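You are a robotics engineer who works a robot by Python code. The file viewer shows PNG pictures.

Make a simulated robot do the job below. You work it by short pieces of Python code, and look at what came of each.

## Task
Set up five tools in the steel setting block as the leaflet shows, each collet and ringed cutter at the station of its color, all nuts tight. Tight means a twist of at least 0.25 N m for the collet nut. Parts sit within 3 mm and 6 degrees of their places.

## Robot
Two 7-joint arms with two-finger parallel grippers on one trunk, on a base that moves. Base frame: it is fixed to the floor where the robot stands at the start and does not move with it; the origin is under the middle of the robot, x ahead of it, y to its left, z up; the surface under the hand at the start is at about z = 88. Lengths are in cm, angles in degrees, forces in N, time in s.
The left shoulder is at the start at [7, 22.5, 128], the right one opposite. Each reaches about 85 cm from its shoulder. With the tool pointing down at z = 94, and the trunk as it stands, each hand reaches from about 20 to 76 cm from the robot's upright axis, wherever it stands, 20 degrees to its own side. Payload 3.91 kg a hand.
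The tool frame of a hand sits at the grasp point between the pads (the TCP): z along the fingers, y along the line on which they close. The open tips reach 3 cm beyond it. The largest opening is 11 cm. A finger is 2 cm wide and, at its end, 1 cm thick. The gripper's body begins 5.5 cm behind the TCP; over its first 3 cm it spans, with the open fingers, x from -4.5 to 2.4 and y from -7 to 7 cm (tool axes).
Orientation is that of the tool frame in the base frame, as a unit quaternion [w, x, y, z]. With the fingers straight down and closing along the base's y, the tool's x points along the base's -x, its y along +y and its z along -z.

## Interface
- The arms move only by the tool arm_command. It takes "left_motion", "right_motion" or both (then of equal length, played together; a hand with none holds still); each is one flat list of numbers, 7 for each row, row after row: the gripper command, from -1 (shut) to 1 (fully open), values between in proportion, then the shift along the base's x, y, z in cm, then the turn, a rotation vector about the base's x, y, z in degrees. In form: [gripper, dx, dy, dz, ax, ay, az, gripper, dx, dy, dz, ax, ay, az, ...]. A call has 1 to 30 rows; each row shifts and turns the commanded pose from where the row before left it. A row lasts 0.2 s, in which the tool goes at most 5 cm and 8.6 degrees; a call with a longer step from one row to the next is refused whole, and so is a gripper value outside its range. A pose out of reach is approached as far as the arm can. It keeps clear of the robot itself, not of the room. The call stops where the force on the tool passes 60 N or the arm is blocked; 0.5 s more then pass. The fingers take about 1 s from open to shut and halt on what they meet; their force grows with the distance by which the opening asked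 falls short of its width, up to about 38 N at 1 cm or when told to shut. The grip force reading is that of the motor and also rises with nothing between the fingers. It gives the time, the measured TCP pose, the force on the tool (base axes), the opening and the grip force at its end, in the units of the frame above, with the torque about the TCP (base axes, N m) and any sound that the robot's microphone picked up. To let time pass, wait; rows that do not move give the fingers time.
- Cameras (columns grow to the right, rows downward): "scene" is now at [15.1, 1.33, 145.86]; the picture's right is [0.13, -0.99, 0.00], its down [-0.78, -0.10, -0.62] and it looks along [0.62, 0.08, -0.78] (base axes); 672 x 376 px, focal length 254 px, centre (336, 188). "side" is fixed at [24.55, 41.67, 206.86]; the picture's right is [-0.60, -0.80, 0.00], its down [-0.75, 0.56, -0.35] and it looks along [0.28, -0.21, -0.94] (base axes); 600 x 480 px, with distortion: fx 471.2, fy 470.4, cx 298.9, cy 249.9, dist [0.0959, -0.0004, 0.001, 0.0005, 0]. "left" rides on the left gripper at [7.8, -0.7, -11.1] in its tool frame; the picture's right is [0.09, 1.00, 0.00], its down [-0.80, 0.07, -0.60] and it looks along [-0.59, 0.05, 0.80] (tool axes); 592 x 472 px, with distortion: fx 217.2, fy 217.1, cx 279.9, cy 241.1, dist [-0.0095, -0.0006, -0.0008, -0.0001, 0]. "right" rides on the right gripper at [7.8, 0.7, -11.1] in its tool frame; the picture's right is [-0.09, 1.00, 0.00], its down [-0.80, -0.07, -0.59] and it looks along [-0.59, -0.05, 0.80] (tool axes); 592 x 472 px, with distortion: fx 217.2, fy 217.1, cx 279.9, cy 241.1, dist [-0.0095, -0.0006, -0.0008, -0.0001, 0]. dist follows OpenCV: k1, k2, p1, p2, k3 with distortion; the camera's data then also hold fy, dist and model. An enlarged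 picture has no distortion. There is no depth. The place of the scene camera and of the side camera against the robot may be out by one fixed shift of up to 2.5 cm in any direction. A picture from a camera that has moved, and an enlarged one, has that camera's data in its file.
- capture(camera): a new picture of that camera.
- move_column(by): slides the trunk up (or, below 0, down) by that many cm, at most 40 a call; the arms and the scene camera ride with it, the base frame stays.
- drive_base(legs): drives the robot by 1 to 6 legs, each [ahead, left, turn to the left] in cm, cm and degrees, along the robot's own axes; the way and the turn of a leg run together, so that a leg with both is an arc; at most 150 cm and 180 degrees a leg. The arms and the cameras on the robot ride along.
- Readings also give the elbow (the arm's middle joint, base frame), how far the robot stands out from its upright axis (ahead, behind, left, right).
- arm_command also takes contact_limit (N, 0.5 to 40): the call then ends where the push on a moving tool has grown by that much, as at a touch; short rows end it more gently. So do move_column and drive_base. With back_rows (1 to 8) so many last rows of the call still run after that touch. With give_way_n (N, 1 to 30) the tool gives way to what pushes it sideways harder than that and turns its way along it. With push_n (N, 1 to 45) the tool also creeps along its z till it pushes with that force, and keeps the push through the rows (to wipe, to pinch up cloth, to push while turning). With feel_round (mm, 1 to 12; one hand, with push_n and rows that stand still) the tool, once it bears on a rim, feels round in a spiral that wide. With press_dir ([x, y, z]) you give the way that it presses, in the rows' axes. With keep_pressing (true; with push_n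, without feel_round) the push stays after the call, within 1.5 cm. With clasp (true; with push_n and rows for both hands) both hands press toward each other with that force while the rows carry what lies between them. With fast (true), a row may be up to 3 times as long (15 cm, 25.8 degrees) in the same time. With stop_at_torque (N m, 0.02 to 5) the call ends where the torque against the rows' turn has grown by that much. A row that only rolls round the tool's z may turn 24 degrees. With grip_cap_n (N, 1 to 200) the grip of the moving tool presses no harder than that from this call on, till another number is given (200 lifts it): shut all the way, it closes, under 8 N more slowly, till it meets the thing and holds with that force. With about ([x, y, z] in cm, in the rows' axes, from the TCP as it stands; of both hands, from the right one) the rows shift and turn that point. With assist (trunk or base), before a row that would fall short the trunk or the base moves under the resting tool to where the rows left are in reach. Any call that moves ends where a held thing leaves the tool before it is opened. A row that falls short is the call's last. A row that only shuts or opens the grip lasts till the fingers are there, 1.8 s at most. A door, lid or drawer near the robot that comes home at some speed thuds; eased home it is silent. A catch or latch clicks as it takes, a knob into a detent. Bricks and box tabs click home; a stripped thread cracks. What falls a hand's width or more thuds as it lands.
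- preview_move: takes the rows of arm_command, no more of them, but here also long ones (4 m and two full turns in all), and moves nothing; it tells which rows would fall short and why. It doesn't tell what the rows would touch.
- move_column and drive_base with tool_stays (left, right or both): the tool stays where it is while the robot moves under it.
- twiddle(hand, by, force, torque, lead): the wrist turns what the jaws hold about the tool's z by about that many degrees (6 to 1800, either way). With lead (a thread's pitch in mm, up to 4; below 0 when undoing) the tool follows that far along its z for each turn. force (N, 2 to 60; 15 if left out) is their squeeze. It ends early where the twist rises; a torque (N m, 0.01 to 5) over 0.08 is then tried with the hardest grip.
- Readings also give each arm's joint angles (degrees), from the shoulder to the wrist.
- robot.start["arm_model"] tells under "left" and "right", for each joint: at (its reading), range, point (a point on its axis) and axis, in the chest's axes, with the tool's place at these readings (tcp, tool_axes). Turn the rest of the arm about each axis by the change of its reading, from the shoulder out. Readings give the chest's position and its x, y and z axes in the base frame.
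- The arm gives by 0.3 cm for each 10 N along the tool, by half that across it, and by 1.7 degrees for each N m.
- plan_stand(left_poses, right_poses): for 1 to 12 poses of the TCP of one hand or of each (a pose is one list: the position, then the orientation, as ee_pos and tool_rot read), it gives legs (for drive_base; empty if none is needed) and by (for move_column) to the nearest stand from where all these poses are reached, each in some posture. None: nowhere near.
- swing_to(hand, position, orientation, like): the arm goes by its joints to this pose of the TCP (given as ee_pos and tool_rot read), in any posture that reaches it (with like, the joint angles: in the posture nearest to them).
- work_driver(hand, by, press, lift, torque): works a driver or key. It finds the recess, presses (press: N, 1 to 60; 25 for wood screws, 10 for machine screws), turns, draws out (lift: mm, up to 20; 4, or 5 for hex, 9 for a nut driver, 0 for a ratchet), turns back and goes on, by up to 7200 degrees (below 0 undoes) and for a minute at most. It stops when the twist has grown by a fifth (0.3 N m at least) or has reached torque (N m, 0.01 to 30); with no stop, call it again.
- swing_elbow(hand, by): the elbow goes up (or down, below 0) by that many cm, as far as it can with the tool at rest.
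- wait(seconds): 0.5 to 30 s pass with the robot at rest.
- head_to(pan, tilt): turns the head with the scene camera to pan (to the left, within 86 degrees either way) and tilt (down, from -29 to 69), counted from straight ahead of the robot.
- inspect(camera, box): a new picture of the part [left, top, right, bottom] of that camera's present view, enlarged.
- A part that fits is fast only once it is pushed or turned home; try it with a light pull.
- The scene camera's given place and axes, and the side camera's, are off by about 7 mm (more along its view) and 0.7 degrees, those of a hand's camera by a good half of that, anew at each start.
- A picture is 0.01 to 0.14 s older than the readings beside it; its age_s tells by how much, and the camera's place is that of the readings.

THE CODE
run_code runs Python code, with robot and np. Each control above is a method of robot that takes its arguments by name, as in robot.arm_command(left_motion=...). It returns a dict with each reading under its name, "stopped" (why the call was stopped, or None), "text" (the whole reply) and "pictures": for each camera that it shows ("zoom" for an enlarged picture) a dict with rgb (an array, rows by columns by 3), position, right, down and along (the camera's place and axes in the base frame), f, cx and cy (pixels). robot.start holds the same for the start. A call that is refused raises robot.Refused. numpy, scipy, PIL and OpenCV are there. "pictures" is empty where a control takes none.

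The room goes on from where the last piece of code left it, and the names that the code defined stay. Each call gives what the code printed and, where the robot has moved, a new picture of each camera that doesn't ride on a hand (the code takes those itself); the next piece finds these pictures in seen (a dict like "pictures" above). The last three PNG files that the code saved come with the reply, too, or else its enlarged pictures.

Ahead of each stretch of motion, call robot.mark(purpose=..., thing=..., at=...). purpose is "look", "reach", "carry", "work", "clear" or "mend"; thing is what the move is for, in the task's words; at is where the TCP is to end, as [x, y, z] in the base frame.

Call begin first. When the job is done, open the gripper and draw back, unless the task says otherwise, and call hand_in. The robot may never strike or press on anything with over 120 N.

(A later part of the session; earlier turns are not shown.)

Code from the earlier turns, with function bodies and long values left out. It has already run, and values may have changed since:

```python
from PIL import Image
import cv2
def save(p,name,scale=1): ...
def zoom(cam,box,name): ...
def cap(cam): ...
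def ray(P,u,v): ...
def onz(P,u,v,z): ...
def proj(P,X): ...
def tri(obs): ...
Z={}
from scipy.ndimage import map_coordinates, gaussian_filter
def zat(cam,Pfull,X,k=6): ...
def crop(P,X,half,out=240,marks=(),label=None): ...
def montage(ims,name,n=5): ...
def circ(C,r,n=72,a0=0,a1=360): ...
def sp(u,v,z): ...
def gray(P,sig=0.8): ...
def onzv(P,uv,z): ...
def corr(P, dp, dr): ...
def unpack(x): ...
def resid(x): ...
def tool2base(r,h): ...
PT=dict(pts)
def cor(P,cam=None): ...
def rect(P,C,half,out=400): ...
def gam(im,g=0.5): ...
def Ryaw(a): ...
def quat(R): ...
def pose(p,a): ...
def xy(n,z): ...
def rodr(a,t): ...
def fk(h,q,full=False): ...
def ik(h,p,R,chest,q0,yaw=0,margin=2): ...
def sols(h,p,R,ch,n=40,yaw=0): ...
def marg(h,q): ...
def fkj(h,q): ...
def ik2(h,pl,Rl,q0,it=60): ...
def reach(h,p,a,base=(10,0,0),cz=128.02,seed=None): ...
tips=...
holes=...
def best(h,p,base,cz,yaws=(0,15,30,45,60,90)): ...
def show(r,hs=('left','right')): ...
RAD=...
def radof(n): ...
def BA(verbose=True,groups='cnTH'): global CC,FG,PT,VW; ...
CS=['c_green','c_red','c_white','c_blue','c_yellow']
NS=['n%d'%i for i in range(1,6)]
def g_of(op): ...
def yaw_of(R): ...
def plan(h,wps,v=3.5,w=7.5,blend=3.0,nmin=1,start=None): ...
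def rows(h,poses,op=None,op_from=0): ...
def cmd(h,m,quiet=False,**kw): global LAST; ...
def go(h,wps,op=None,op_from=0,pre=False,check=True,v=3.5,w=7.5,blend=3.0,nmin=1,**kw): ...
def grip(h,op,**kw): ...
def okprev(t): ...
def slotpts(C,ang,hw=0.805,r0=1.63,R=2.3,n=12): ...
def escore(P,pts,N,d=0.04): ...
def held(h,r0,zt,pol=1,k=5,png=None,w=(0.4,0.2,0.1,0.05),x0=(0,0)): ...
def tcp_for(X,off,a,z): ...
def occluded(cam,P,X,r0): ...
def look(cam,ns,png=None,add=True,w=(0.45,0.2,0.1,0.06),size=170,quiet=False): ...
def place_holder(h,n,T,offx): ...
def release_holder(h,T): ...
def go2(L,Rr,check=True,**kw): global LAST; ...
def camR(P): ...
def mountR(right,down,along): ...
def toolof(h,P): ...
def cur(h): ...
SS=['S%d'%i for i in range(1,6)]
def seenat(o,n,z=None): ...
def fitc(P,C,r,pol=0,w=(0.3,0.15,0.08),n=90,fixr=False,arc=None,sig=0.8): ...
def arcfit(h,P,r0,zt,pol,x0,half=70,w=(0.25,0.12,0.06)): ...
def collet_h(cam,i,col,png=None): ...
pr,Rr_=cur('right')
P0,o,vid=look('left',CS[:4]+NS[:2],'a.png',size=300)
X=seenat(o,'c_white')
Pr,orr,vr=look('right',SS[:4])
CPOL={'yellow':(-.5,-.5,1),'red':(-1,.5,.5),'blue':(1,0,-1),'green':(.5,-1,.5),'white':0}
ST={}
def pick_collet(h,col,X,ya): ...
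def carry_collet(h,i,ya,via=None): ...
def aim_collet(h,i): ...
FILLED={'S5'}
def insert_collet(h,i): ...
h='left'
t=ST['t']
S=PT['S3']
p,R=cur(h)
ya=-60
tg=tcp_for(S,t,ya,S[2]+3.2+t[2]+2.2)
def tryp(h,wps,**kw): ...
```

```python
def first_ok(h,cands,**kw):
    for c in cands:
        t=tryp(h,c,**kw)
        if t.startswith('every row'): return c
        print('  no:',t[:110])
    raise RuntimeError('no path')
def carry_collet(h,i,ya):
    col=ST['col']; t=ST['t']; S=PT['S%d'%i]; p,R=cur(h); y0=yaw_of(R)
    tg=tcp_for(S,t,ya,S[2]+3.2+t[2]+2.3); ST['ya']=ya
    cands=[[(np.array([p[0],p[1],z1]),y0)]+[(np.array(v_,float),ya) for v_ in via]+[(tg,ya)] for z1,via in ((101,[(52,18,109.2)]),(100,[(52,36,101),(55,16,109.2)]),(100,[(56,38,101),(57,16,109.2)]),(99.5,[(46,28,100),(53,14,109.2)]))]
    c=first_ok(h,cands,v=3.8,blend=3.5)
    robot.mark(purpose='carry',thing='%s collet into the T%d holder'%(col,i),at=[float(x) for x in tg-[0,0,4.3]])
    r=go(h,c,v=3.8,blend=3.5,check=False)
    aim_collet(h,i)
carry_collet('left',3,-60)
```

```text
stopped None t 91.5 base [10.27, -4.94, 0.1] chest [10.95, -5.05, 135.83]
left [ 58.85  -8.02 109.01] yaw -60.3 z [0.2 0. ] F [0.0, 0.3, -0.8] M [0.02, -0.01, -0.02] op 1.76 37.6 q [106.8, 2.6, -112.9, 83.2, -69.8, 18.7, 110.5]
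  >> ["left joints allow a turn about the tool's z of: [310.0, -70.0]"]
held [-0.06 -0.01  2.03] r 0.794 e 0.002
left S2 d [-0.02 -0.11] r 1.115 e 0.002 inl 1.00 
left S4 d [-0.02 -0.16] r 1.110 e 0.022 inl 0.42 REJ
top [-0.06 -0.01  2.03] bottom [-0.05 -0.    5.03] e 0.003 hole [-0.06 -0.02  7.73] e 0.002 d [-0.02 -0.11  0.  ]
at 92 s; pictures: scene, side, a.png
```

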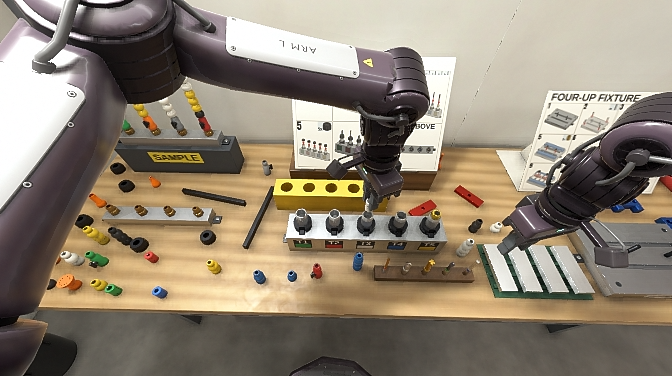

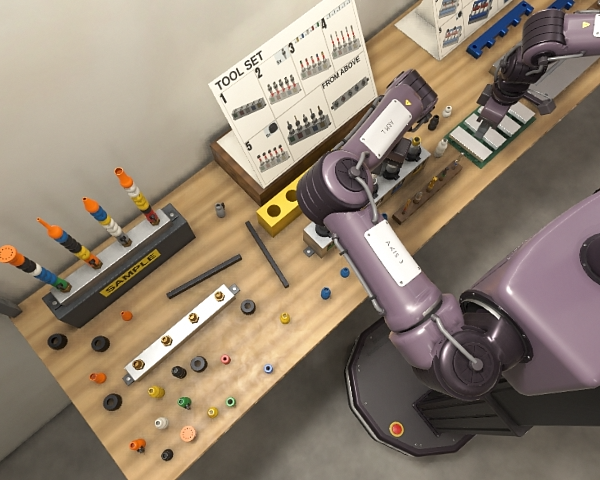

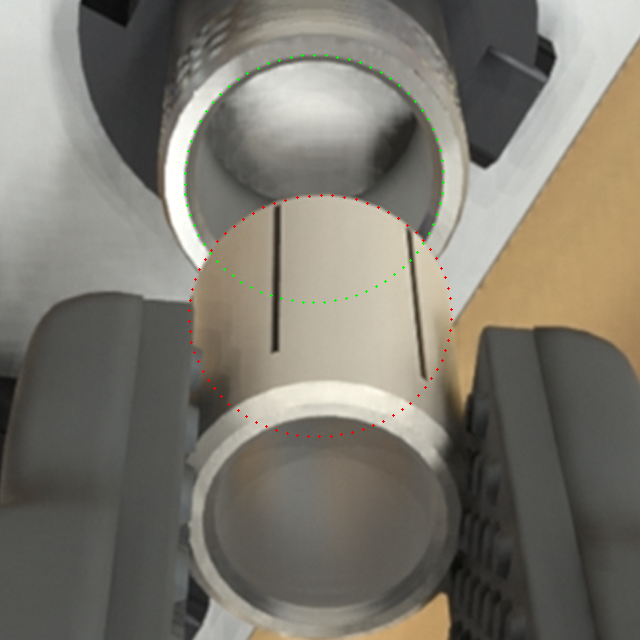

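```python
def finish_collet(h,i):
    left=insert_collet(h,i)
    if left>0.35: raise RuntimeError('not at depth')
    p,R=cur(h)
    robot.mark(purpose='clear',thing='%s collet in T%d'%(ST['col'],i),at=[float(x) for x in p+[0,0,4]])
    r=grip(h,3.5); FILLED.add('S%d'%i)
    Q,C,rr,e=collet_h(h,i,ST['col']); print(C-PT['S%d'%i],rr,e)
    Image.fromarray(crop(Q,C,220,500)).save('a.png')
finish_collet('left',3)
p,R=cur('left')
for n in ('c_red','c_green','c_blue'):
    for via in ([(52,18,108),(46,36,100)],[(55,16,108),(54,38,100)]):
        print(n,via,tryp('left',[(p+[0,0,4],-60)]+[(np.array(v_,float),-60) for v_ in via]+[(xy(n,99),-60),(xy(n,95.4),-60)],v=3.8,blend=3))
```

```text
stopped stopped in row 14 (left hand): the force on the tool changed by as much as was asked; the commanded pose now lies on the row's line, as far along as the tool got t 95.0 base [10.27, -4.94, 0.1] chest [10.96, -5.07, 135.82]
left [ 58.82  -8.07 104.68] yaw -60.2 z [-0.1 -0.1] F [0.7, 0.3, -0.7] M [-0.01, -0.01, -0.02] op 1.76 37.9 q [101.8, 1.8, -115.1, 81.2, -67.1, 15.1, 109.8]
  >> ["left joints allow a turn about the tool's z of: [300.0, -70.0]", "stopped in row 14 (left hand): the force on the tool changed by as much as was asked; the commanded pose now lies on the row's line, as far along as the tool got"]
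left to go 0.21483420682352516
stopped None t 95.8 base [10.27, -4.94, 0.1] chest [10.96, -5.06, 135.83]
left [ 58.76  -8.04 104.67] yaw -60.2 z [-0.1  0.1] F [0.2, -0.1, 0.1] M [-0.02, -0.01, -0.02] op 3.47 0.1 q [101.7, 1.8, -115.1, 81.3, -67.1, 15.0, 109.9]
  >> ["left joints allow a turn about the tool's z of: [300.0, -70.0]"]
[ 0.03 -0.18  1.  ] 0.8220246297161884 0.0012380075134604818
c_red [(52, 18, 108), (46, 36, 100)] every row is in reach
c_red [(55, 16, 108), (54, 38, 100)] every row is in reach
c_green [(52, 18, 108), (46, 36, 100)] every row is in reach
c_green [(55, 16, 108), (54, 38, 100)] every row is in reach
c_blue [(52, 18, 108), (46, 36, 100)] every row is in reach
c_blue [(55, 16, 108), (54, 38, 100)] every row is in reach
at 96 s; pictures: scene, side, a.png
```

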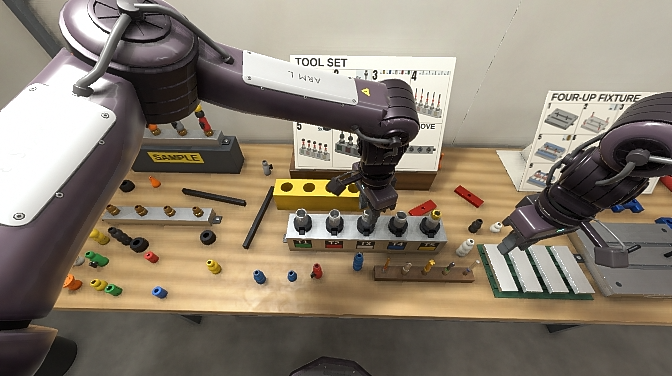

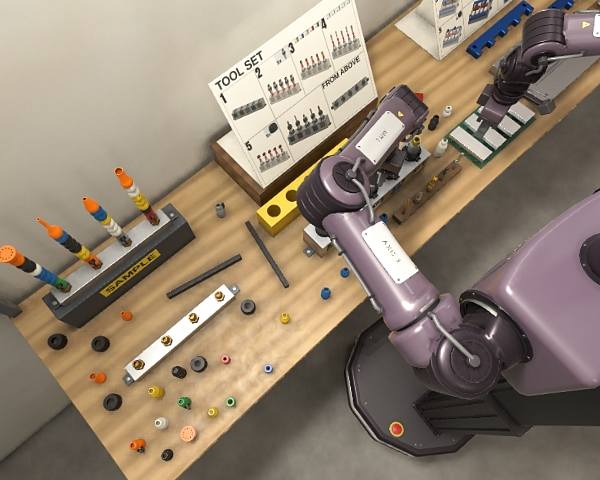

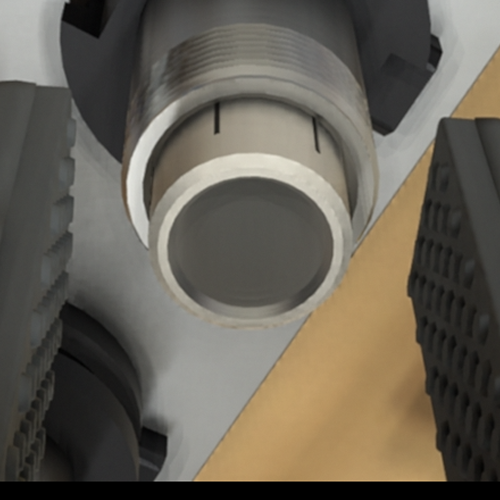

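```python
def trip(h,wps):
    p,R=cur(h); poses=[(p,R)]+[(np.array(a,float),Ryaw(b)) for a,b in wps]
    return robot.preview_move(**{h+'_motion':rows(h,poses)})['text'][:170]
def fetch_collet(col,i,ya=-60,yb=-60):
    h='left'; n='c_'+col; p,R=cur(h); y0=yaw_of(R)
    Ps,os_,vs=look('scene',[n],add=False)
    outs=[[(p+[0,0,4],y0)]+[(np.array(v_,float),ya) for v_ in via]+[(xy(n,99.5),ya),(xy(n,95.5),ya)] for via in ([(52,18,108)],[(52,18,108),(46,36,100)],[(55,16,108),(54,38,100)])]
    for c in outs:
        t=trip(h,c+[(xy(n,93.2),ya),(xy(n,101),ya),((52,18,109.2),yb),(xy('S%d'%i,109),yb),(xy('S%d'%i,104.3),yb)]); print(t)
        if t.startswith('every') and tryp(h,c,v=3.8,blend=3).startswith('every'): break
    else: raise RuntimeError('no round trip')
    robot.mark(purpose='reach',thing=col+' collet',at=[float(x) for x in xy(n,93.2)])
    r=go(h,c,v=3.8,blend=3,check=False)
    P0,o,vid=look(h,[n]); assert o[n][3]
    X=seenat(o,n); pick_collet(h,col,X,ya); carry_collet(h,i,yb)
fetch_collet('red',2)
```

```text
scene c_red d [-0.03  0.01] r 0.399 e 0.013 inl 0.80 
every row is in reach
stopped None t 100.4 base [10.27, -4.94, 0.1] chest [10.81, -4.76, 135.77]
left [46.44 46.25 95.26] yaw -60.2 z [ 0.1 -0.5] F [0.7, 0.4, -0.6] M [-0.03, 0.01, -0.02] op 3.47 0.1 q [103.5, 86.7, -131.1, 93.9, -62.1, -0.7, 36.5]
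  >> ["left joints allow a turn about the tool's z of: [210.0, -130.0]"]
left c_red d [-0.08  0.06] r 0.405 e 0.002 inl 1.00 
stopped None t 101.7 base [10.27, -4.94, 0.1] chest [10.76, -4.66, 135.42]
left [46.49 45.95 93.34] yaw -59.6 z [0. 0.] F [0.2, 0.2, -1.2] M [-0.01, 0.03, 0.02] op 3.47 0.0 q [99.4, 84.8, -130.7, 93.1, -58.4, -0.9, 38.1]
  >> ["left joints allow a turn about the tool's z of: [210.0, -130.0]"]
held [-0.01  0.    2.21] r 0.409 e 0.004
stopped None t 102.4 base [10.27, -4.94, 0.1] chest [10.76, -4.66, 135.42]
left [46.5  46.   93.33] yaw -59.6 z [-0.1 -0.1] F [-0.5, 1.0, 0.7] M [0.02, 0.0, -0.01] op 1.85 37.7 q [99.3, 84.8, -130.7, 93.0, -58.4, -0.7, 38.1]
  >> ["left joints allow a turn about the tool's z of: [210.0, -130.0]"]
held [-0.05 -0.    2.21] r 0.408 e 0.004
stopped None t 106.8 base [10.27, -4.94, 0.1] chest [10.99, -4.97, 135.56]
left [ 57.94  -0.22 108.92] yaw -60.2 z [-0.  -0.3] F [0.4, 0.3, 0.4] M [-0.02, 0.0, 0.01] op 1.85 37.5 q [107.4, 17.5, -112.6, 95.8, -70.9, 14.7, 107.4]
  >> ["left joints allow a turn about the tool's z of: [300.0, -70.0]"]
held [-0.06  0.    2.21] r 0.408 e 0.001
left S1 d [0.08 0.04] r 1.114 e 0.002 inl 1.00 
top [-0.06  0.    2.21] bottom [-0.04 -0.    5.21] e 0.002 hole [-0.09  0.19  7.65] e 0.003 d [0.06 0.04 0.  ]
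at 107 s; pictures: scene, side, a.png
```

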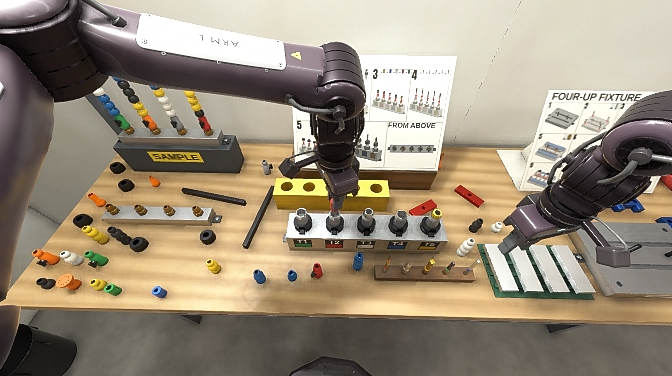

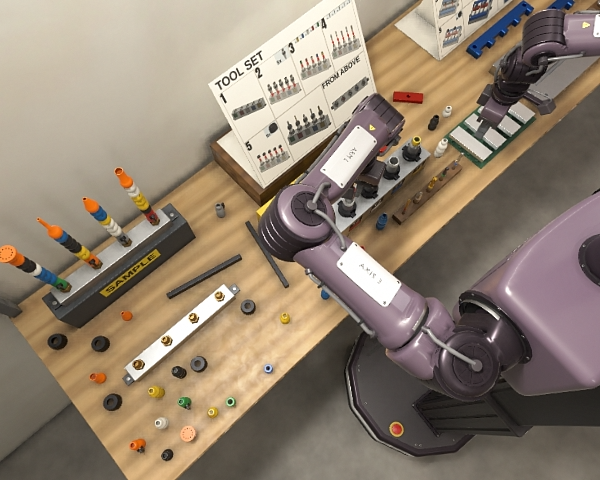

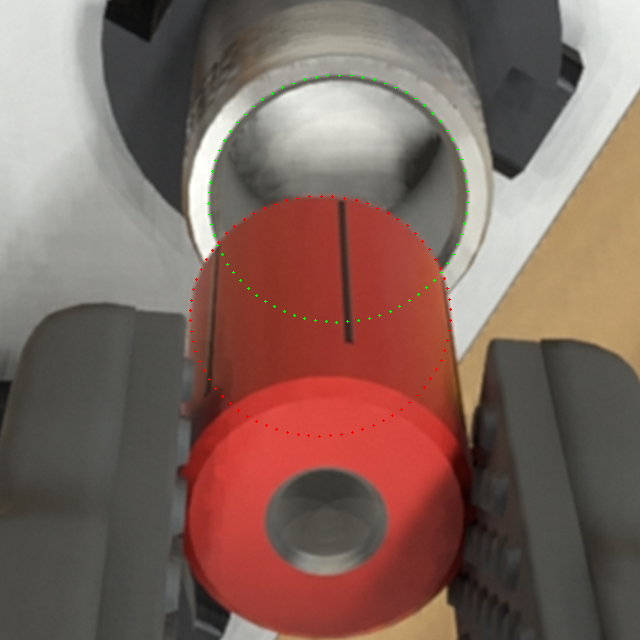

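```python
finish_collet('left',2)
fetch_collet('green',1,ya=-70,yb=-60)
```

```text
stopped None t 109.7 base [10.27, -4.94, 0.1] chest [10.74, -4.81, 135.63]
left [ 57.98  -0.27 104.53] yaw -60.2 z [ 0.  -0.2] F [0.5, 1.6, 6.9] M [0.05, 0.02, -0.03] op 1.85 37.9 q [102.5, 16.4, -114.8, 93.2, -67.8, 10.6, 106.3]
  >> ["left joints allow a turn about the tool's z of: [290.0, -70.0]"]
left to go 0.07498914583774763
stopped None t 111.1 base [10.27, -4.94, 0.1] chest [10.92, -4.95, 135.59]
left [ 58.07  -0.18 104.51] yaw -60.2 z [-0.2 -0.1] F [-0.1, 0.7, 0.4] M [0.01, -0.01, 0.01] op 3.47 0.1 q [102.4, 16.2, -114.8, 93.0, -67.9, 10.7, 106.2]
  >> ["left joints allow a turn about the tool's z of: [290.0, -70.0]"]
[ 0.12 -0.17  1.  ] 0.4142135352343655 0.0013606352709074898
scene c_green d [-0.03  0.  ] r 0.602 e 0.009 inl 0.92 
every row is in reach
stopped None t 115.7 base [10.27, -4.94, 0.1] chest [10.61, -4.63, 135.65]
left [37.52 50.52 95.18] yaw -69.9 z [ 0.  -0.2] F [0.4, 0.3, 0.0] M [-0.02, 0.03, 0.0] op 3.47 0.0 q [94.0, 104.5, -119.8, 98.9, -64.2, -4.8, 13.7]
  >> ["left joints allow a turn about the tool's z of: [190.0, -160.0]"]
left c_green d [-0.03 -0.  ] r 0.609 e 0.001 inl 1.00 
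stopped None t 116.8 base [10.27, -4.94, 0.1] chest [10.61, -4.62, 135.65]
left [37.65 50.25 93.19] yaw -69.9 z [ 0.1 -0.2] F [-1.0, 0.4, -0.4] M [-0.01, 0.02, -0.02] op 3.47 0.0 q [92.4, 101.8, -123.0, 97.3, -59.4, -4.1, 14.6]
  >> ["left joints allow a turn about the tool's z of: [190.0, -160.0]"]
held [ 0.02 -0.05  2.17] r 0.614 e 0.001
stopped None t 117.6 base [10.27, -4.94, 0.1] chest [10.6, -4.63, 135.65]
left [37.76 50.34 93.26] yaw -69.8 z [-0.  -0.3] F [0.6, 0.0, 1.2] M [0.02, 0.02, 0.02] op 1.89 37.1 q [92.4, 101.8, -122.9, 97.1, -59.5, -3.9, 14.5]
  >> ["left joints allow a turn about the tool's z of: [190.0, -160.0]"]
held [-0.04  0.    2.17] r 0.613 e 0.001
stopped None t 121.8 base [10.27, -4.94, 0.1] chest [10.99, -4.91, 135.71]
left [ 57.33   7.56 108.76] yaw -60.2 z [-0.2  0.1] F [-0.6, -0.3, -0.4] M [-0.05, 0.01, -0.03] op 1.89 38.0 q [108.3, 30.8, -114.1, 103.2, -72.3, 11.9, 100.9]
  >> ["left joints allow a turn about the tool's z of: [280.0, -70.0]"]
held [-0.05  0.    2.17] r 0.608 e 0.001
top [-0.05  0.    2.17] bottom [-0.03 -0.02  5.17] e 0.004 hole [0.18 0.07 7.55] e 0.002 d [ 0.02 -0.    0.  ]
at 122 s; pictures: scene, side, a.png
```

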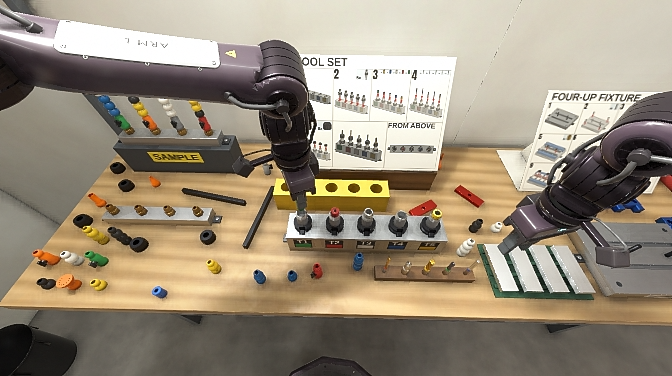

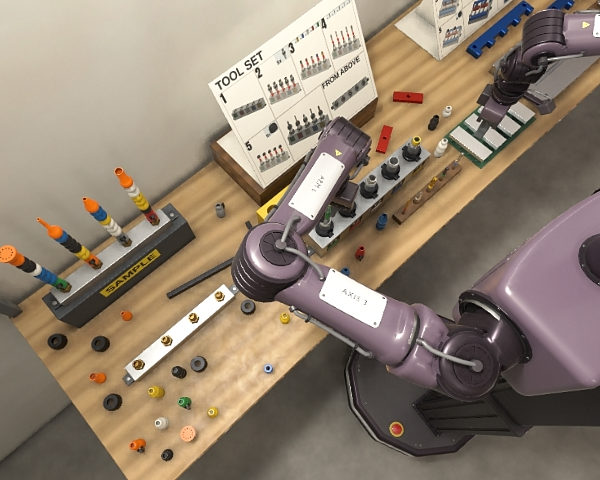

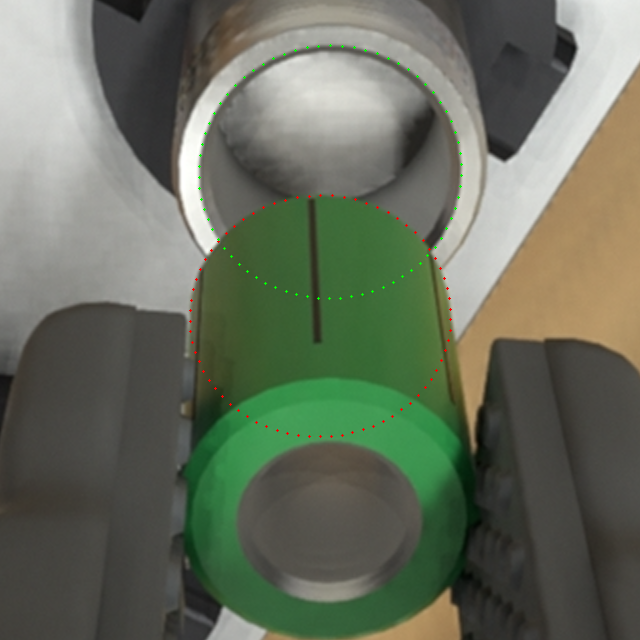

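```python
finish_collet('left',1)
fetch_collet('blue',4,ya=-60,yb=-60)
```

```text
stopped stopped in row 13 (left hand): the force on the tool changed by as much as was asked; the commanded pose now lies on the row's line, as far along as the tool got t 125.2 base [10.26, -4.94, 0.1] chest [10.89, -4.76, 135.56]
left [ 57.32   7.8  104.56] yaw -60.1 z [ 0.4 -0.2] F [-1.7, 0.6, 1.4] M [-0.02, -0.02, -0.02] op 1.89 39.0 q [104.7, 30.5, -117.4, 102.3, -67.6, 7.8, 100.4]
  >> ["left joints allow a turn about the tool's z of: [280.0, -70.0]", "stopped in row 13 (left hand): the force on the tool changed by as much as was asked; the commanded pose now lies on the row's line, as far along as the tool got"]
left to go 0.08200923640295343
stopped None t 125.7 base [10.27, -4.94, 0.1] chest [10.94, -4.77, 135.56]
left [ 57.36   7.73 104.5 ] yaw -60.0 z [ 0.4 -0.1] F [-0.2, 0.5, -0.6] M [0.01, -0.01, -0.06] op 3.49 0.1 q [104.6, 30.4, -117.4, 102.3, -67.6, 7.7, 100.4]
  >> ["left joints allow a turn about the tool's z of: [280.0, -70.0]"]
[ 0.05 -0.    1.  ] 0.6171417000818458 0.0013500781363204872
scene c_blue d [-0.02  0.  ] r 0.502 e 0.009 inl 0.89 
every row is in reach
stopped None t 128.9 base [10.27, -4.94, 0.1] chest [10.73, -4.68, 135.74]
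left [38.22 39.39 95.53] yaw -60.1 z [-0.2 -0.3] F [0.5, 0.5, -0.5] M [0.03, -0.03, -0.01] op 3.49 0.0 q [98.6, 101.1, -126.3, 116.3, -65.3, -13.2, 42.6]
  >> ["left joints allow a turn about the tool's z of: [210.0, -130.0]"]
left c_blue d [-0.   -0.17] r 0.513 e 0.001 inl 1.00 
stopped None t 130.7 base [10.27, -4.94, 0.1] chest [10.76, -4.66, 135.74]
left [38.61 38.9  93.13] yaw -59.7 z [ 0.  -0.4] F [-0.4, 0.0, 0.5] M [-0.03, 0.04, -0.01] op 3.49 0.0 q [96.0, 97.4, -129.6, 113.9, -58.7, -13.5, 43.3]
  >> ["left joints allow a turn about the tool's z of: [210.0, -130.0]"]
held [ 0.24 -0.06  1.89] r 0.508 e 0.002
stopped None t 131.7 base [10.27, -4.94, 0.1] chest [10.77, -4.67, 135.74]
left [38.68 38.87 93.07] yaw -59.7 z [ 0.  -0.4] F [0.2, 0.3, 0.2] M [0.0, 0.0, -0.01] op 1.87 38.1 q [95.9, 97.1, -129.8, 113.8, -58.5, -13.5, 43.4]
  >> ["left joints allow a turn about the tool's z of: [210.0, -130.0]"]
held [ 0.29 -0.    1.89] r 0.511 e 0.002
stopped None t 136.7 base [10.26, -4.94, 0.1] chest [11.05, -4.94, 135.68]
left [ 59.75 -16.24 108.8 ] yaw -59.6 z [0.  0.3] F [-0.1, 0.7, -0.2] M [-0.02, 0.0, 0.0] op 1.87 37.1 q [105.1, -14.2, -114.3, 63.6, -71.0, 25.2, 109.3]
  >> ["left joints allow a turn about the tool's z of: [80.0, -70.0]"]
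held [ 0.28 -0.    1.89] r 0.504 e 0.001
top [ 0.28 -0.    1.89] bottom [ 0.29 -0.01  4.89] e 0.003 hole [ 0.09 -0.02  7.59] e 0.003 d [ 0.02 -0.02  0.  ]
at 137 s; pictures: scene, side, a.png
```

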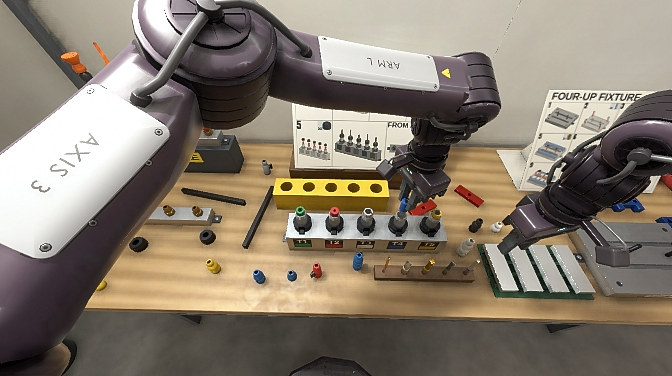

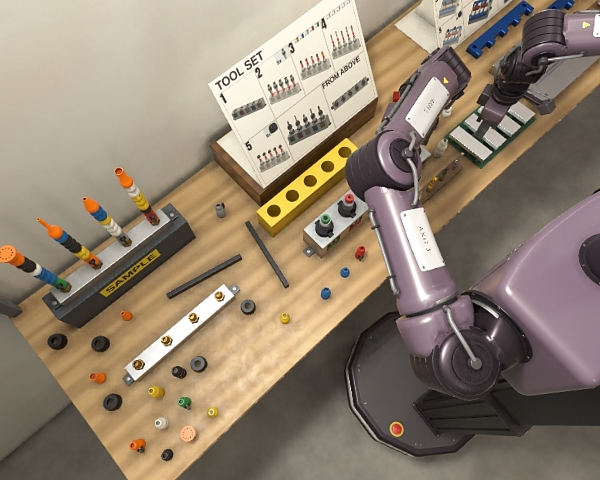

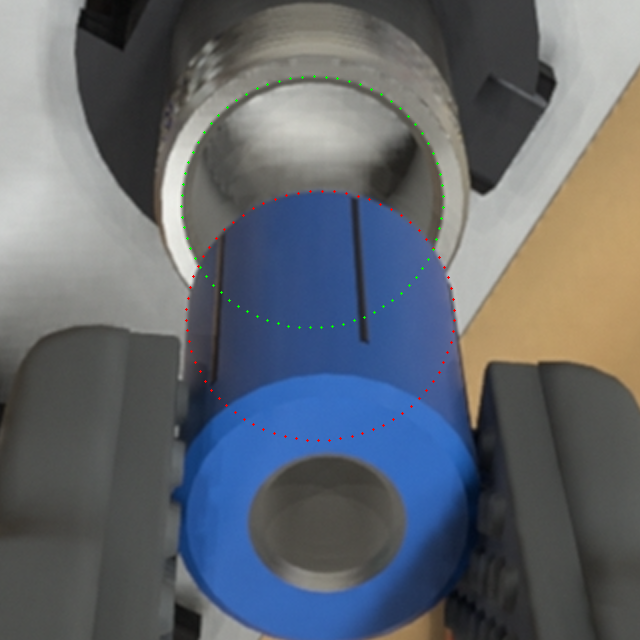

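```python
finish_collet('left',4)
p,R=cur('left')
robot.mark(purpose='reach',thing='blue cutter (left hand draws back toward the nuts)',at=[float(x) for x in xy('k_blue',97)])
KY=15
r=go2(dict(wps=[(p+[0,0,4.5],-60),((55,18,108),-50),(xy('n1',103),-45)],v=4,blend=3,op=5.6,op_from=3),dict(wps=[(xy('k_blue',102.5),KY)],v=2,op=2.8,delay=5))
COL=['green','red','white','blue','yellow']
for cam in ('scene','side'):
    for i,col in enumerate(COL,1):
        Q,C,rr,e=collet_h(cam,i,col); o_,d_=ray(Q,*proj(Q,C)); S=PT['S%d'%i]; s_=((S-o_)[:2]@d_[:2])/(d_[:2]@d_[:2]); print(cam,col,'top above rim',(o_+s_*d_)-S,round(rr,3),round(e,3))
P0=cap('right'); P0['cam']='right'; save(P0,'b.png',1.5)
Pk=zat('right',cor(P0),xy('k_blue',94),4); save(Pk,'c.png',1.5)
```

```text
stopped stopped in row 14 (left hand): the force on the tool changed by as much as was asked; the commanded pose now lies on the row's line, as far along as the tool got t 140.1 base [10.27, -4.94, 0.1] chest [10.91, -5.05, 135.67]
left [ 59.78 -16.44 104.51] yaw -60.3 z [-0.2 -0. ] F [-0.3, 0.9, -0.1] M [0.03, 0.02, -0.01] op 1.87 37.7 q [100.4, -15.8, -118.2, 61.2, -66.7, 23.4, 109.2]
  >> ["left joints allow a turn about the tool's z of: [70.0, -70.0]", "stopped in row 14 (left hand): the force on the tool changed by as much as was asked; the commanded pose now lies on the row's line, as far along as the tool got"]
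left to go 0.03963229491664322
stopped None t 141.6 base [10.27, -4.94, 0.1] chest [10.92, -5.07, 135.71]
left [ 59.82 -16.25 104.45] yaw -60.3 z [-0.2 -0. ] F [0.1, 1.2, 0.3] M [-0.03, 0.01, 0.01] op 3.48 0.0 q [100.5, -15.6, -118.1, 61.5, -66.8, 23.2, 109.3]
  >> ["left joints allow a turn about the tool's z of: [70.0, -70.0]"]
[ 0.24 -0.11  1.  ] 0.5171803095732711 0.0012631610232507473
stopped None t 145.7 base [10.27, -4.94, 0.1] chest [10.81, -4.76, 135.96]
left [ 53.73  34.26 102.94] yaw -45.4 z [0.5 0. ] F [-0.1, -0.1, 0.5] M [0.01, -0.01, -0.03] op 5.56 0.0 q [110.1, 70.8, -127.0, 102.9, -70.6, 2.0, 75.0]
right [ 52.1 -33.2 102.5] yaw 15.2 z [0.1 0. ] F [0.2, 0.4, 0.5] M [0.04, 0.01, -0.03] op 2.77 0.1 q [109.0, 59.9, -127.2, 113.8, -67.1, 0.2, 125.7]
scene green top above rim [-0.02  0.05  1.27] 0.598 0.008
scene red top above rim [ 0.   -0.02  1.26] 0.398 0.006
scene white top above rim [0.   0.03 1.16] 0.8 0.006
scene blue top above rim [-0.01 -0.03  1.25] 0.5 0.008
scene yellow top above rim [0.   0.01 1.21] 0.698 0.009
side green top above rim [0.03 0.03 1.17] 0.602 0.007
side red top above rim [0.01 0.01 1.28] 0.397 0.008
side white top above rim [-0.01 -0.01  1.16] 0.802 0.007
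side blue top above rim [-0.01 -0.    1.3 ] 0.497 0.007
side yellow top above rim [0.   0.   1.23] 0.699 0.006
at 146 s; pictures: scene, side, a.png, b.png, c.png
```

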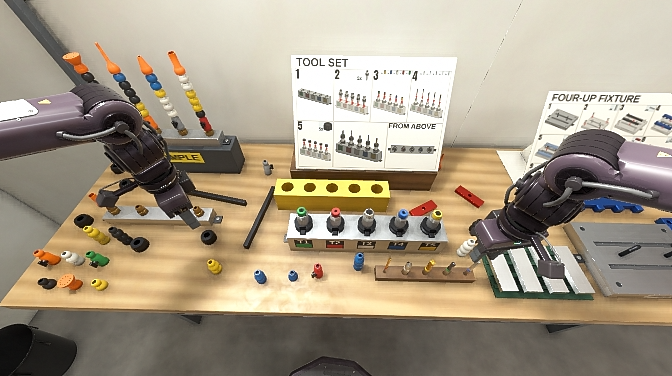

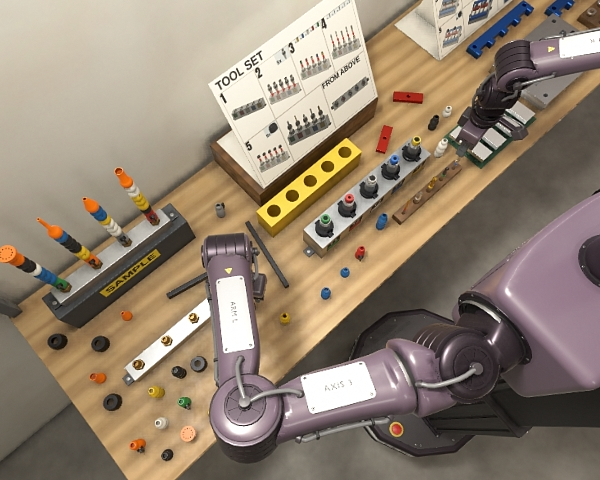

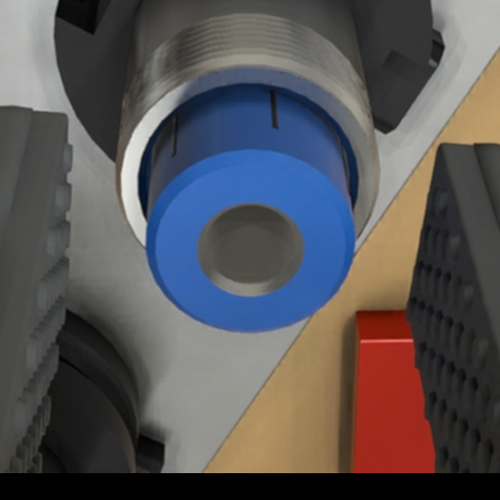

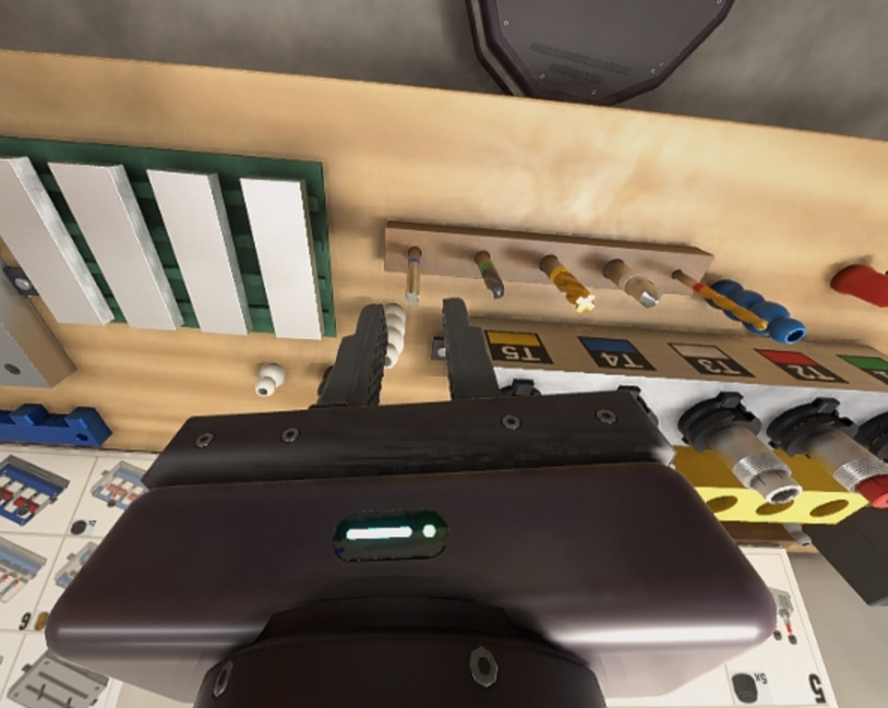

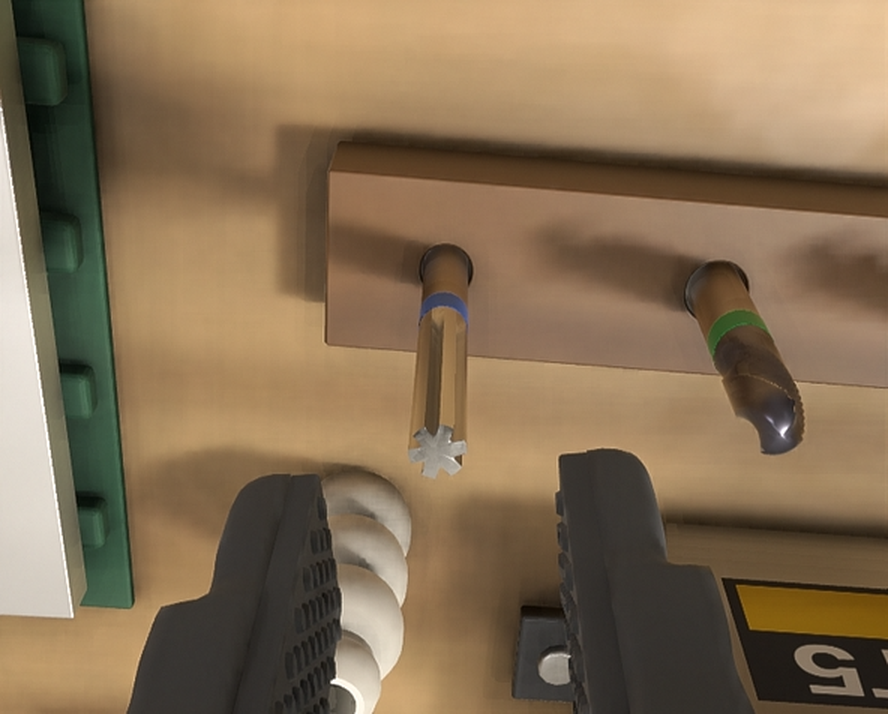

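```python
KR={'red':0.3,'blue':0.4,'green':0.5,'yellow':0.6,'white':0.7}
sc,rc,dc=cor(Z['s_cut']),cor(Z['r_cut']),cor(Z['d_cut'])
for c in tips:
    for nm,D in (('k_',tips),('h_',holes)):
        ob=[(P,*q) for P,q in zip((sc,rc,dc),D[c]) if q]
        X,e=tri(ob); PT[nm+c]=X; print(nm+c,X,e)
Qk=cor(Pk); print('blue tip now',onz(Qk,438/1.5-.17,451/1.5-.17,PT['k_blue'][2]),tri([(rc,51,267),(dc,489,24),(Qk,438/1.5-.17,451/1.5-.17)]))
def strip(Q,A,B,half=1.5,ppc=50,ext=0):
    """view of the plane through axis A(top)-B(bottom) that faces the camera"""
    a=(B-A)/np.linalg.norm(B-A); d=(A+B)/2-Q['position']; l=np.cross(a,d); l/=np.linalg.norm(l)
    if l@Q['right']<0 and Q.get('cam') in ('scene','side'): l=-l
    s=np.arange(-ext,np.linalg.norm(B-A)+ext,1/ppc); t=np.arange(-half,half+1e-6,1/ppc)
    pts=A+s[:,None,None]*a+t[None,:,None]*l
    uv=proj(Q,pts.reshape(-1,3)).reshape(len(s),len(t),2).astype(np.float32)
    return cv2.remap(Q['rgb'],uv[...,0],uv[...,1],cv2.INTER_CUBIC),l
ims=[]
for c in ('red','white','yellow','green','blue'):
    for Q in (cor(zat('right',cor(P0),xy('k_'+c,94),6)),sc,dc):
        A=xy('h_'+c,99.5); B=xy('h_'+c,88.5); im,l=strip(Q,A,B,1.0,50); im=im.copy()
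        im[::10,50]=(255,0,0)
        for z in range(89,100): im[int((99.5-z)*50),:6]=(255,0,0)
        ims.append(im)
montage(ims,'a.png',15)
```

```text
k_red [ 49.96 -13.6   97.96] [0.03, 0.02, 0.05]
h_red [ 49.84 -13.6   90.21] [0.01, 0.02, 0.01]
k_white [ 50.42 -18.57  95.85] [0.05, 0.04, 0.05]
h_white [ 50.3  -18.57  90.22] [0.04, 0.05, 0.02]
k_yellow [ 50.84 -23.5   96.99] [0.01, 0.02, 0.01]
h_yellow [ 50.83 -23.58  90.2 ] [0.03, 0.02, 0.04]
k_green [ 51.4  -28.5   96.09] [0.03, 0.02, 0.02]
h_green [ 51.43 -28.64  90.07] [0.02, 0.07, 0.07]
k_blue [ 51.81 -33.39  97.95] [0.02, 0.02]
h_blue [ 51.92 -33.59  90.09] [0.02, 0.05, 0.04]
blue tip now [ 51.67 -33.51  97.95] (array([ 51.84, -33.51,  97.74]), [0.02, 0.05, 0.06])
at 146 s; pictures: a.png
```

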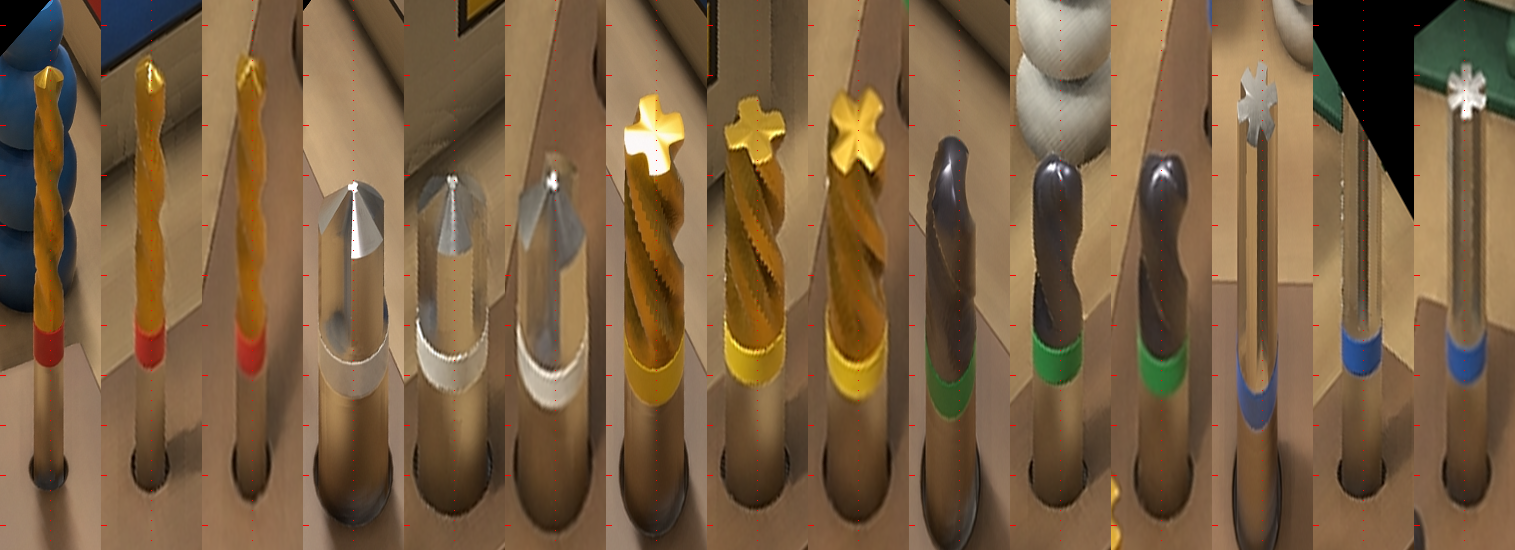

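```python
KX={'red':(49.87,-13.6),'white':(50.34,-18.57),'yellow':(50.83,-23.55),'green':(51.35,-28.53),'blue':(51.85,-33.5)}
KT={'red':97.96,'white':95.85,'yellow':96.99,'green':96.1,'blue':97.8}
def lateral(Q,A,B,r,rng_=0.45,ppc=100):
    im,l=strip(Q,A,B,r+rng_+0.1,ppc); f=gaussian_filter(im.astype(float),(2,1.0,0))
    g=np.minimum(np.linalg.norm(np.gradient(np.sqrt(f),axis=1),axis=2),0.5).mean(0); t=(np.arange(len(g))-(len(g)-1)/2)/ppc
    cs=np.arange(-rng_,rng_,0.005); best=None
    for rr in r+np.arange(-0.015,0.0151,0.005):
        sc=np.sqrt(np.interp(cs-rr,t,g)*np.interp(cs+rr,t,g)); i=sc.argmax()
        if best is None or sc[i]>best[0]: best=(sc[i],cs[i],rr)
    im=im.copy()
    for e in (-1,1): im[::6,int(round((best[1]+e*best[2])*ppc+(len(g)-1)/2))]=(255,0,0)
    return best[1],l,best[0]/np.median(g),im
def pick_cutter(col,ya):
    h='right'; X=np.array([*KX[col],0.]); r0=KR[col]
    P0=cap(h); P0['cam']=h; Q=cor(zat(h,cor(P0),X+[0,0,92],6))
    c,l,q,im=lateral(Q,X+[0,0,93.2],X+[0,0,90.4],r0); print('lateral',c,l,q); Image.fromarray(im).save('a.png')
    assert q>2
    X=X+c*l; X[2]=0; zg=96.5
    r=go(h,[(X+[0,0,KT[col]+3.3],ya),(X+[0,0,zg],ya)],v=1.8,blend=0.5)
    P0=cap(h); P0['cam']=h; p,R=toolof(h,P0); Q=cor(zat(h,cor(P0),X+[0,0,92],6))
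    c,l,q,im=lateral(Q,p+R@[0,0,3.3],p+R@[0,0,6],r0); print('off centre',c,q)
    if abs(c)>0.15:
        r=go(h,[(p+c*l,ya)],check=False)
    r=grip(h,0)
    P0=cap(h); P0['cam']=h; p,R=toolof(h,P0); P=zat(h,cor(P0),p+R@[0,0,2.5],5); save(P,'b.png',1.3)
    ST.clear(); ST.update(col=col,ya=ya,pg=p,Rg=R,Pg=P,X=X)
pick_cutter('blue',KY)
```

```text
lateral -0.004999999999999616 [ 0.12 -0.99  0.  ] 7.049203961284853
stopped None t 147.1 base [10.27, -4.94, 0.1] chest [10.9, -4.69, 136.2]
right [ 51.93 -33.43  96.47] yaw 14.7 z [-0.2 -0.1] F [-0.3, -0.4, -0.3] M [0.0, 0.01, -0.02] op 2.77 0.0 q [93.7, 59.1, -120.9, 107.8, -62.7, -6.6, 121.9]
  >> ["right joints allow a turn about the tool's z of: [50.0, -300.0]"]
off centre 0.06000000000000044 8.141885365916451
stopped None t 148.1 base [10.27, -4.94, 0.1] chest [10.89, -4.7, 136.2]
right [ 51.83 -33.35  96.6 ] yaw 14.7 z [-0.2 -0.1] F [-0.4, -0.1, 0.6] M [-0.03, 0.02, 0.0] op 0.69 38.6 q [93.7, 59.1, -121.0, 107.8, -62.8, -6.5, 121.8]
  >> ["right joints allow a turn about the tool's z of: [50.0, -300.0]"]
at 148 s; pictures: scene, side, a.png, b.png
```

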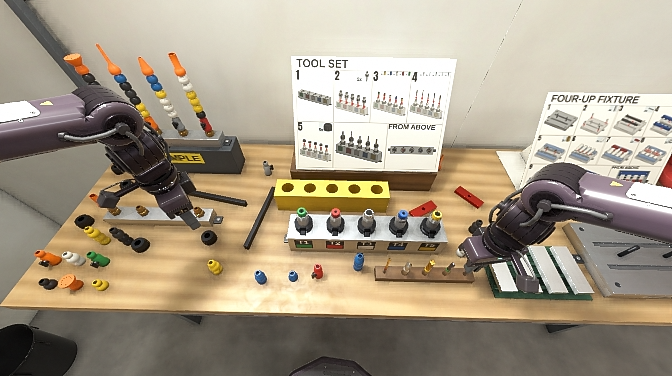

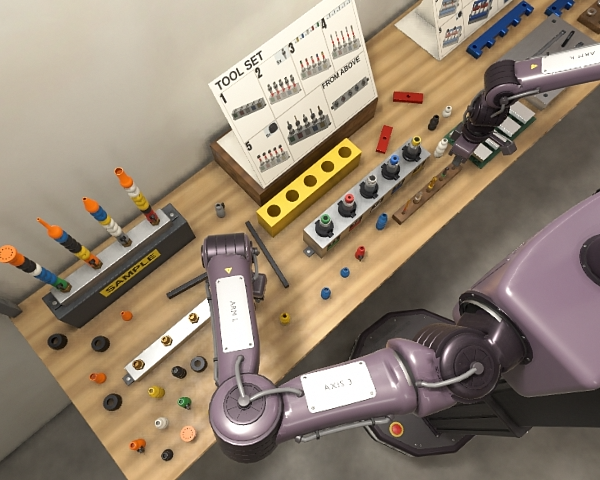

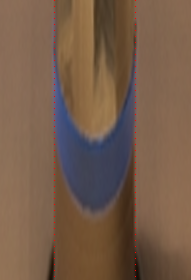

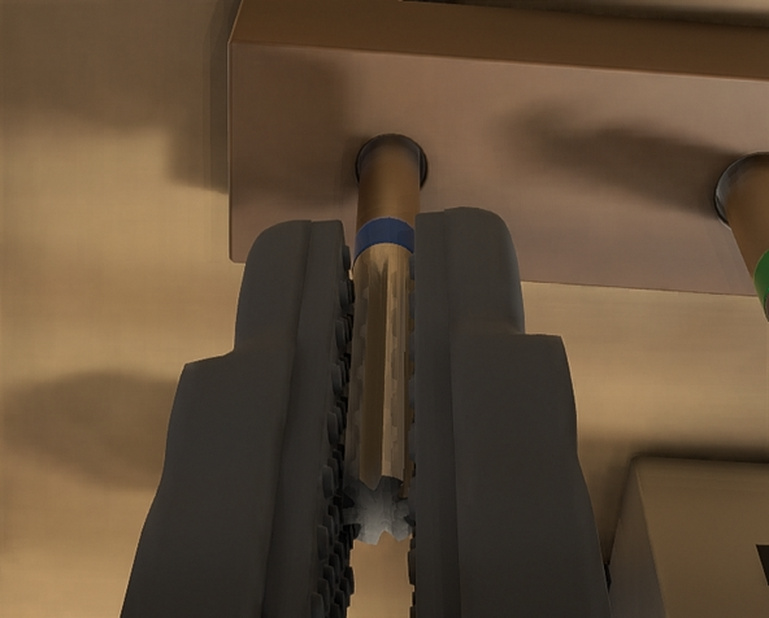

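```python
for i,col in enumerate(COL,1):
    PT['K%d'%i]=PT['S%d'%i]+[0,0,1.21]
RAD.update({'K%d'%i:RAD['c_'+col] for i,col in enumerate(COL,1)})
KS=['K%d'%i for i in range(1,6)]
_=look('scene',KS,quiet=True); _=look('side',KS,quiet=True)
so=BA(False,'cnTHSK'); print([(n,PT[n]) for n in KS+SS])
def carry_cutter(i,ya):
    h='right'; col=ST['col']; p,R=cur(h); K=PT['K%d'%i]; y0=yaw_of(R)
    off=R.T@(ST['X']-p); off=np.array([off[0],0,0]); ST['ya']=ya; ST['i']=i
    tg=tcp_for(K,off,ya,K[2]+(p[2]-88.0)+1.6)
    wps=[(np.array([p[0],p[1],tg[2]]),y0)]
    if abs(tg[1]-p[1])>9: wps.append((np.array([tg[0]-6.5,tg[1]+np.sign(p[1]-tg[1])*3,tg[2]]),ya))
    wps.append((tg,ya))
    robot.mark(purpose='carry',thing='%s cutter into the %s collet at T%d'%(col,col,i),at=[float(x) for x in tg-[0,0,5]])
    r=go(h,wps,v=3.3,blend=[5,3]); ST['off']=off
def views_cutter():
    h='right'; i=ST['i']; K=PT['K%d'%i]; col=ST['col']; r0=KR[col]; out={}; ims=[]
    for cam in ('right','scene','side'):
        P0=cap(cam); P0['cam']=cam; Q=cor(zat(cam,cor(P0),K+[0,0,2.5],6)); out[cam]=Q
        im,l=strip(Q,K+[0,0,8],K-[0,0,2.5],2,70); ims.append(im)
    montage(ims,'a.png',3); return out
carry_cutter(4,KY); V=views_cutter(); save(V['right'],'b.png',1.5)
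```

```text
[('K1', array([ 57.34,   7.75, 102.56])), ('K2', array([ 58.15,  -0.3 , 102.56])), ('K3', array([ 58.87,  -8.14, 102.56])), ('K4', array([ 59.76, -16.19, 102.56])), ('K5', array([ 60.55, -24.13, 102.56])), ('S1', array([ 57.32,   7.71, 101.33])), ('S2', array([ 58.12,  -0.28, 101.34])), ('S3', array([ 58.9 ,  -8.16, 101.34])), ('S4', array([ 59.74, -16.15, 101.33])), ('S5', array([ 60.53, -24.13, 101.34]))]
stopped None t 151.6 base [10.27, -4.94, 0.1] chest [10.9, -4.55, 135.76]
right [ 59.59 -16.21 112.56] yaw 15.3 z [-0.1  0.2] F [0.5, 0.6, -0.3] M [0.0, 0.01, 0.01] op 0.69 39.0 q [114.1, 27.2, -115.6, 98.3, -72.7, 19.0, 144.0]
  >> ["right joints allow a turn about the tool's z of: [30.0, -330.0]"]
at 152 s; pictures: scene, side, a.png, b.png
```

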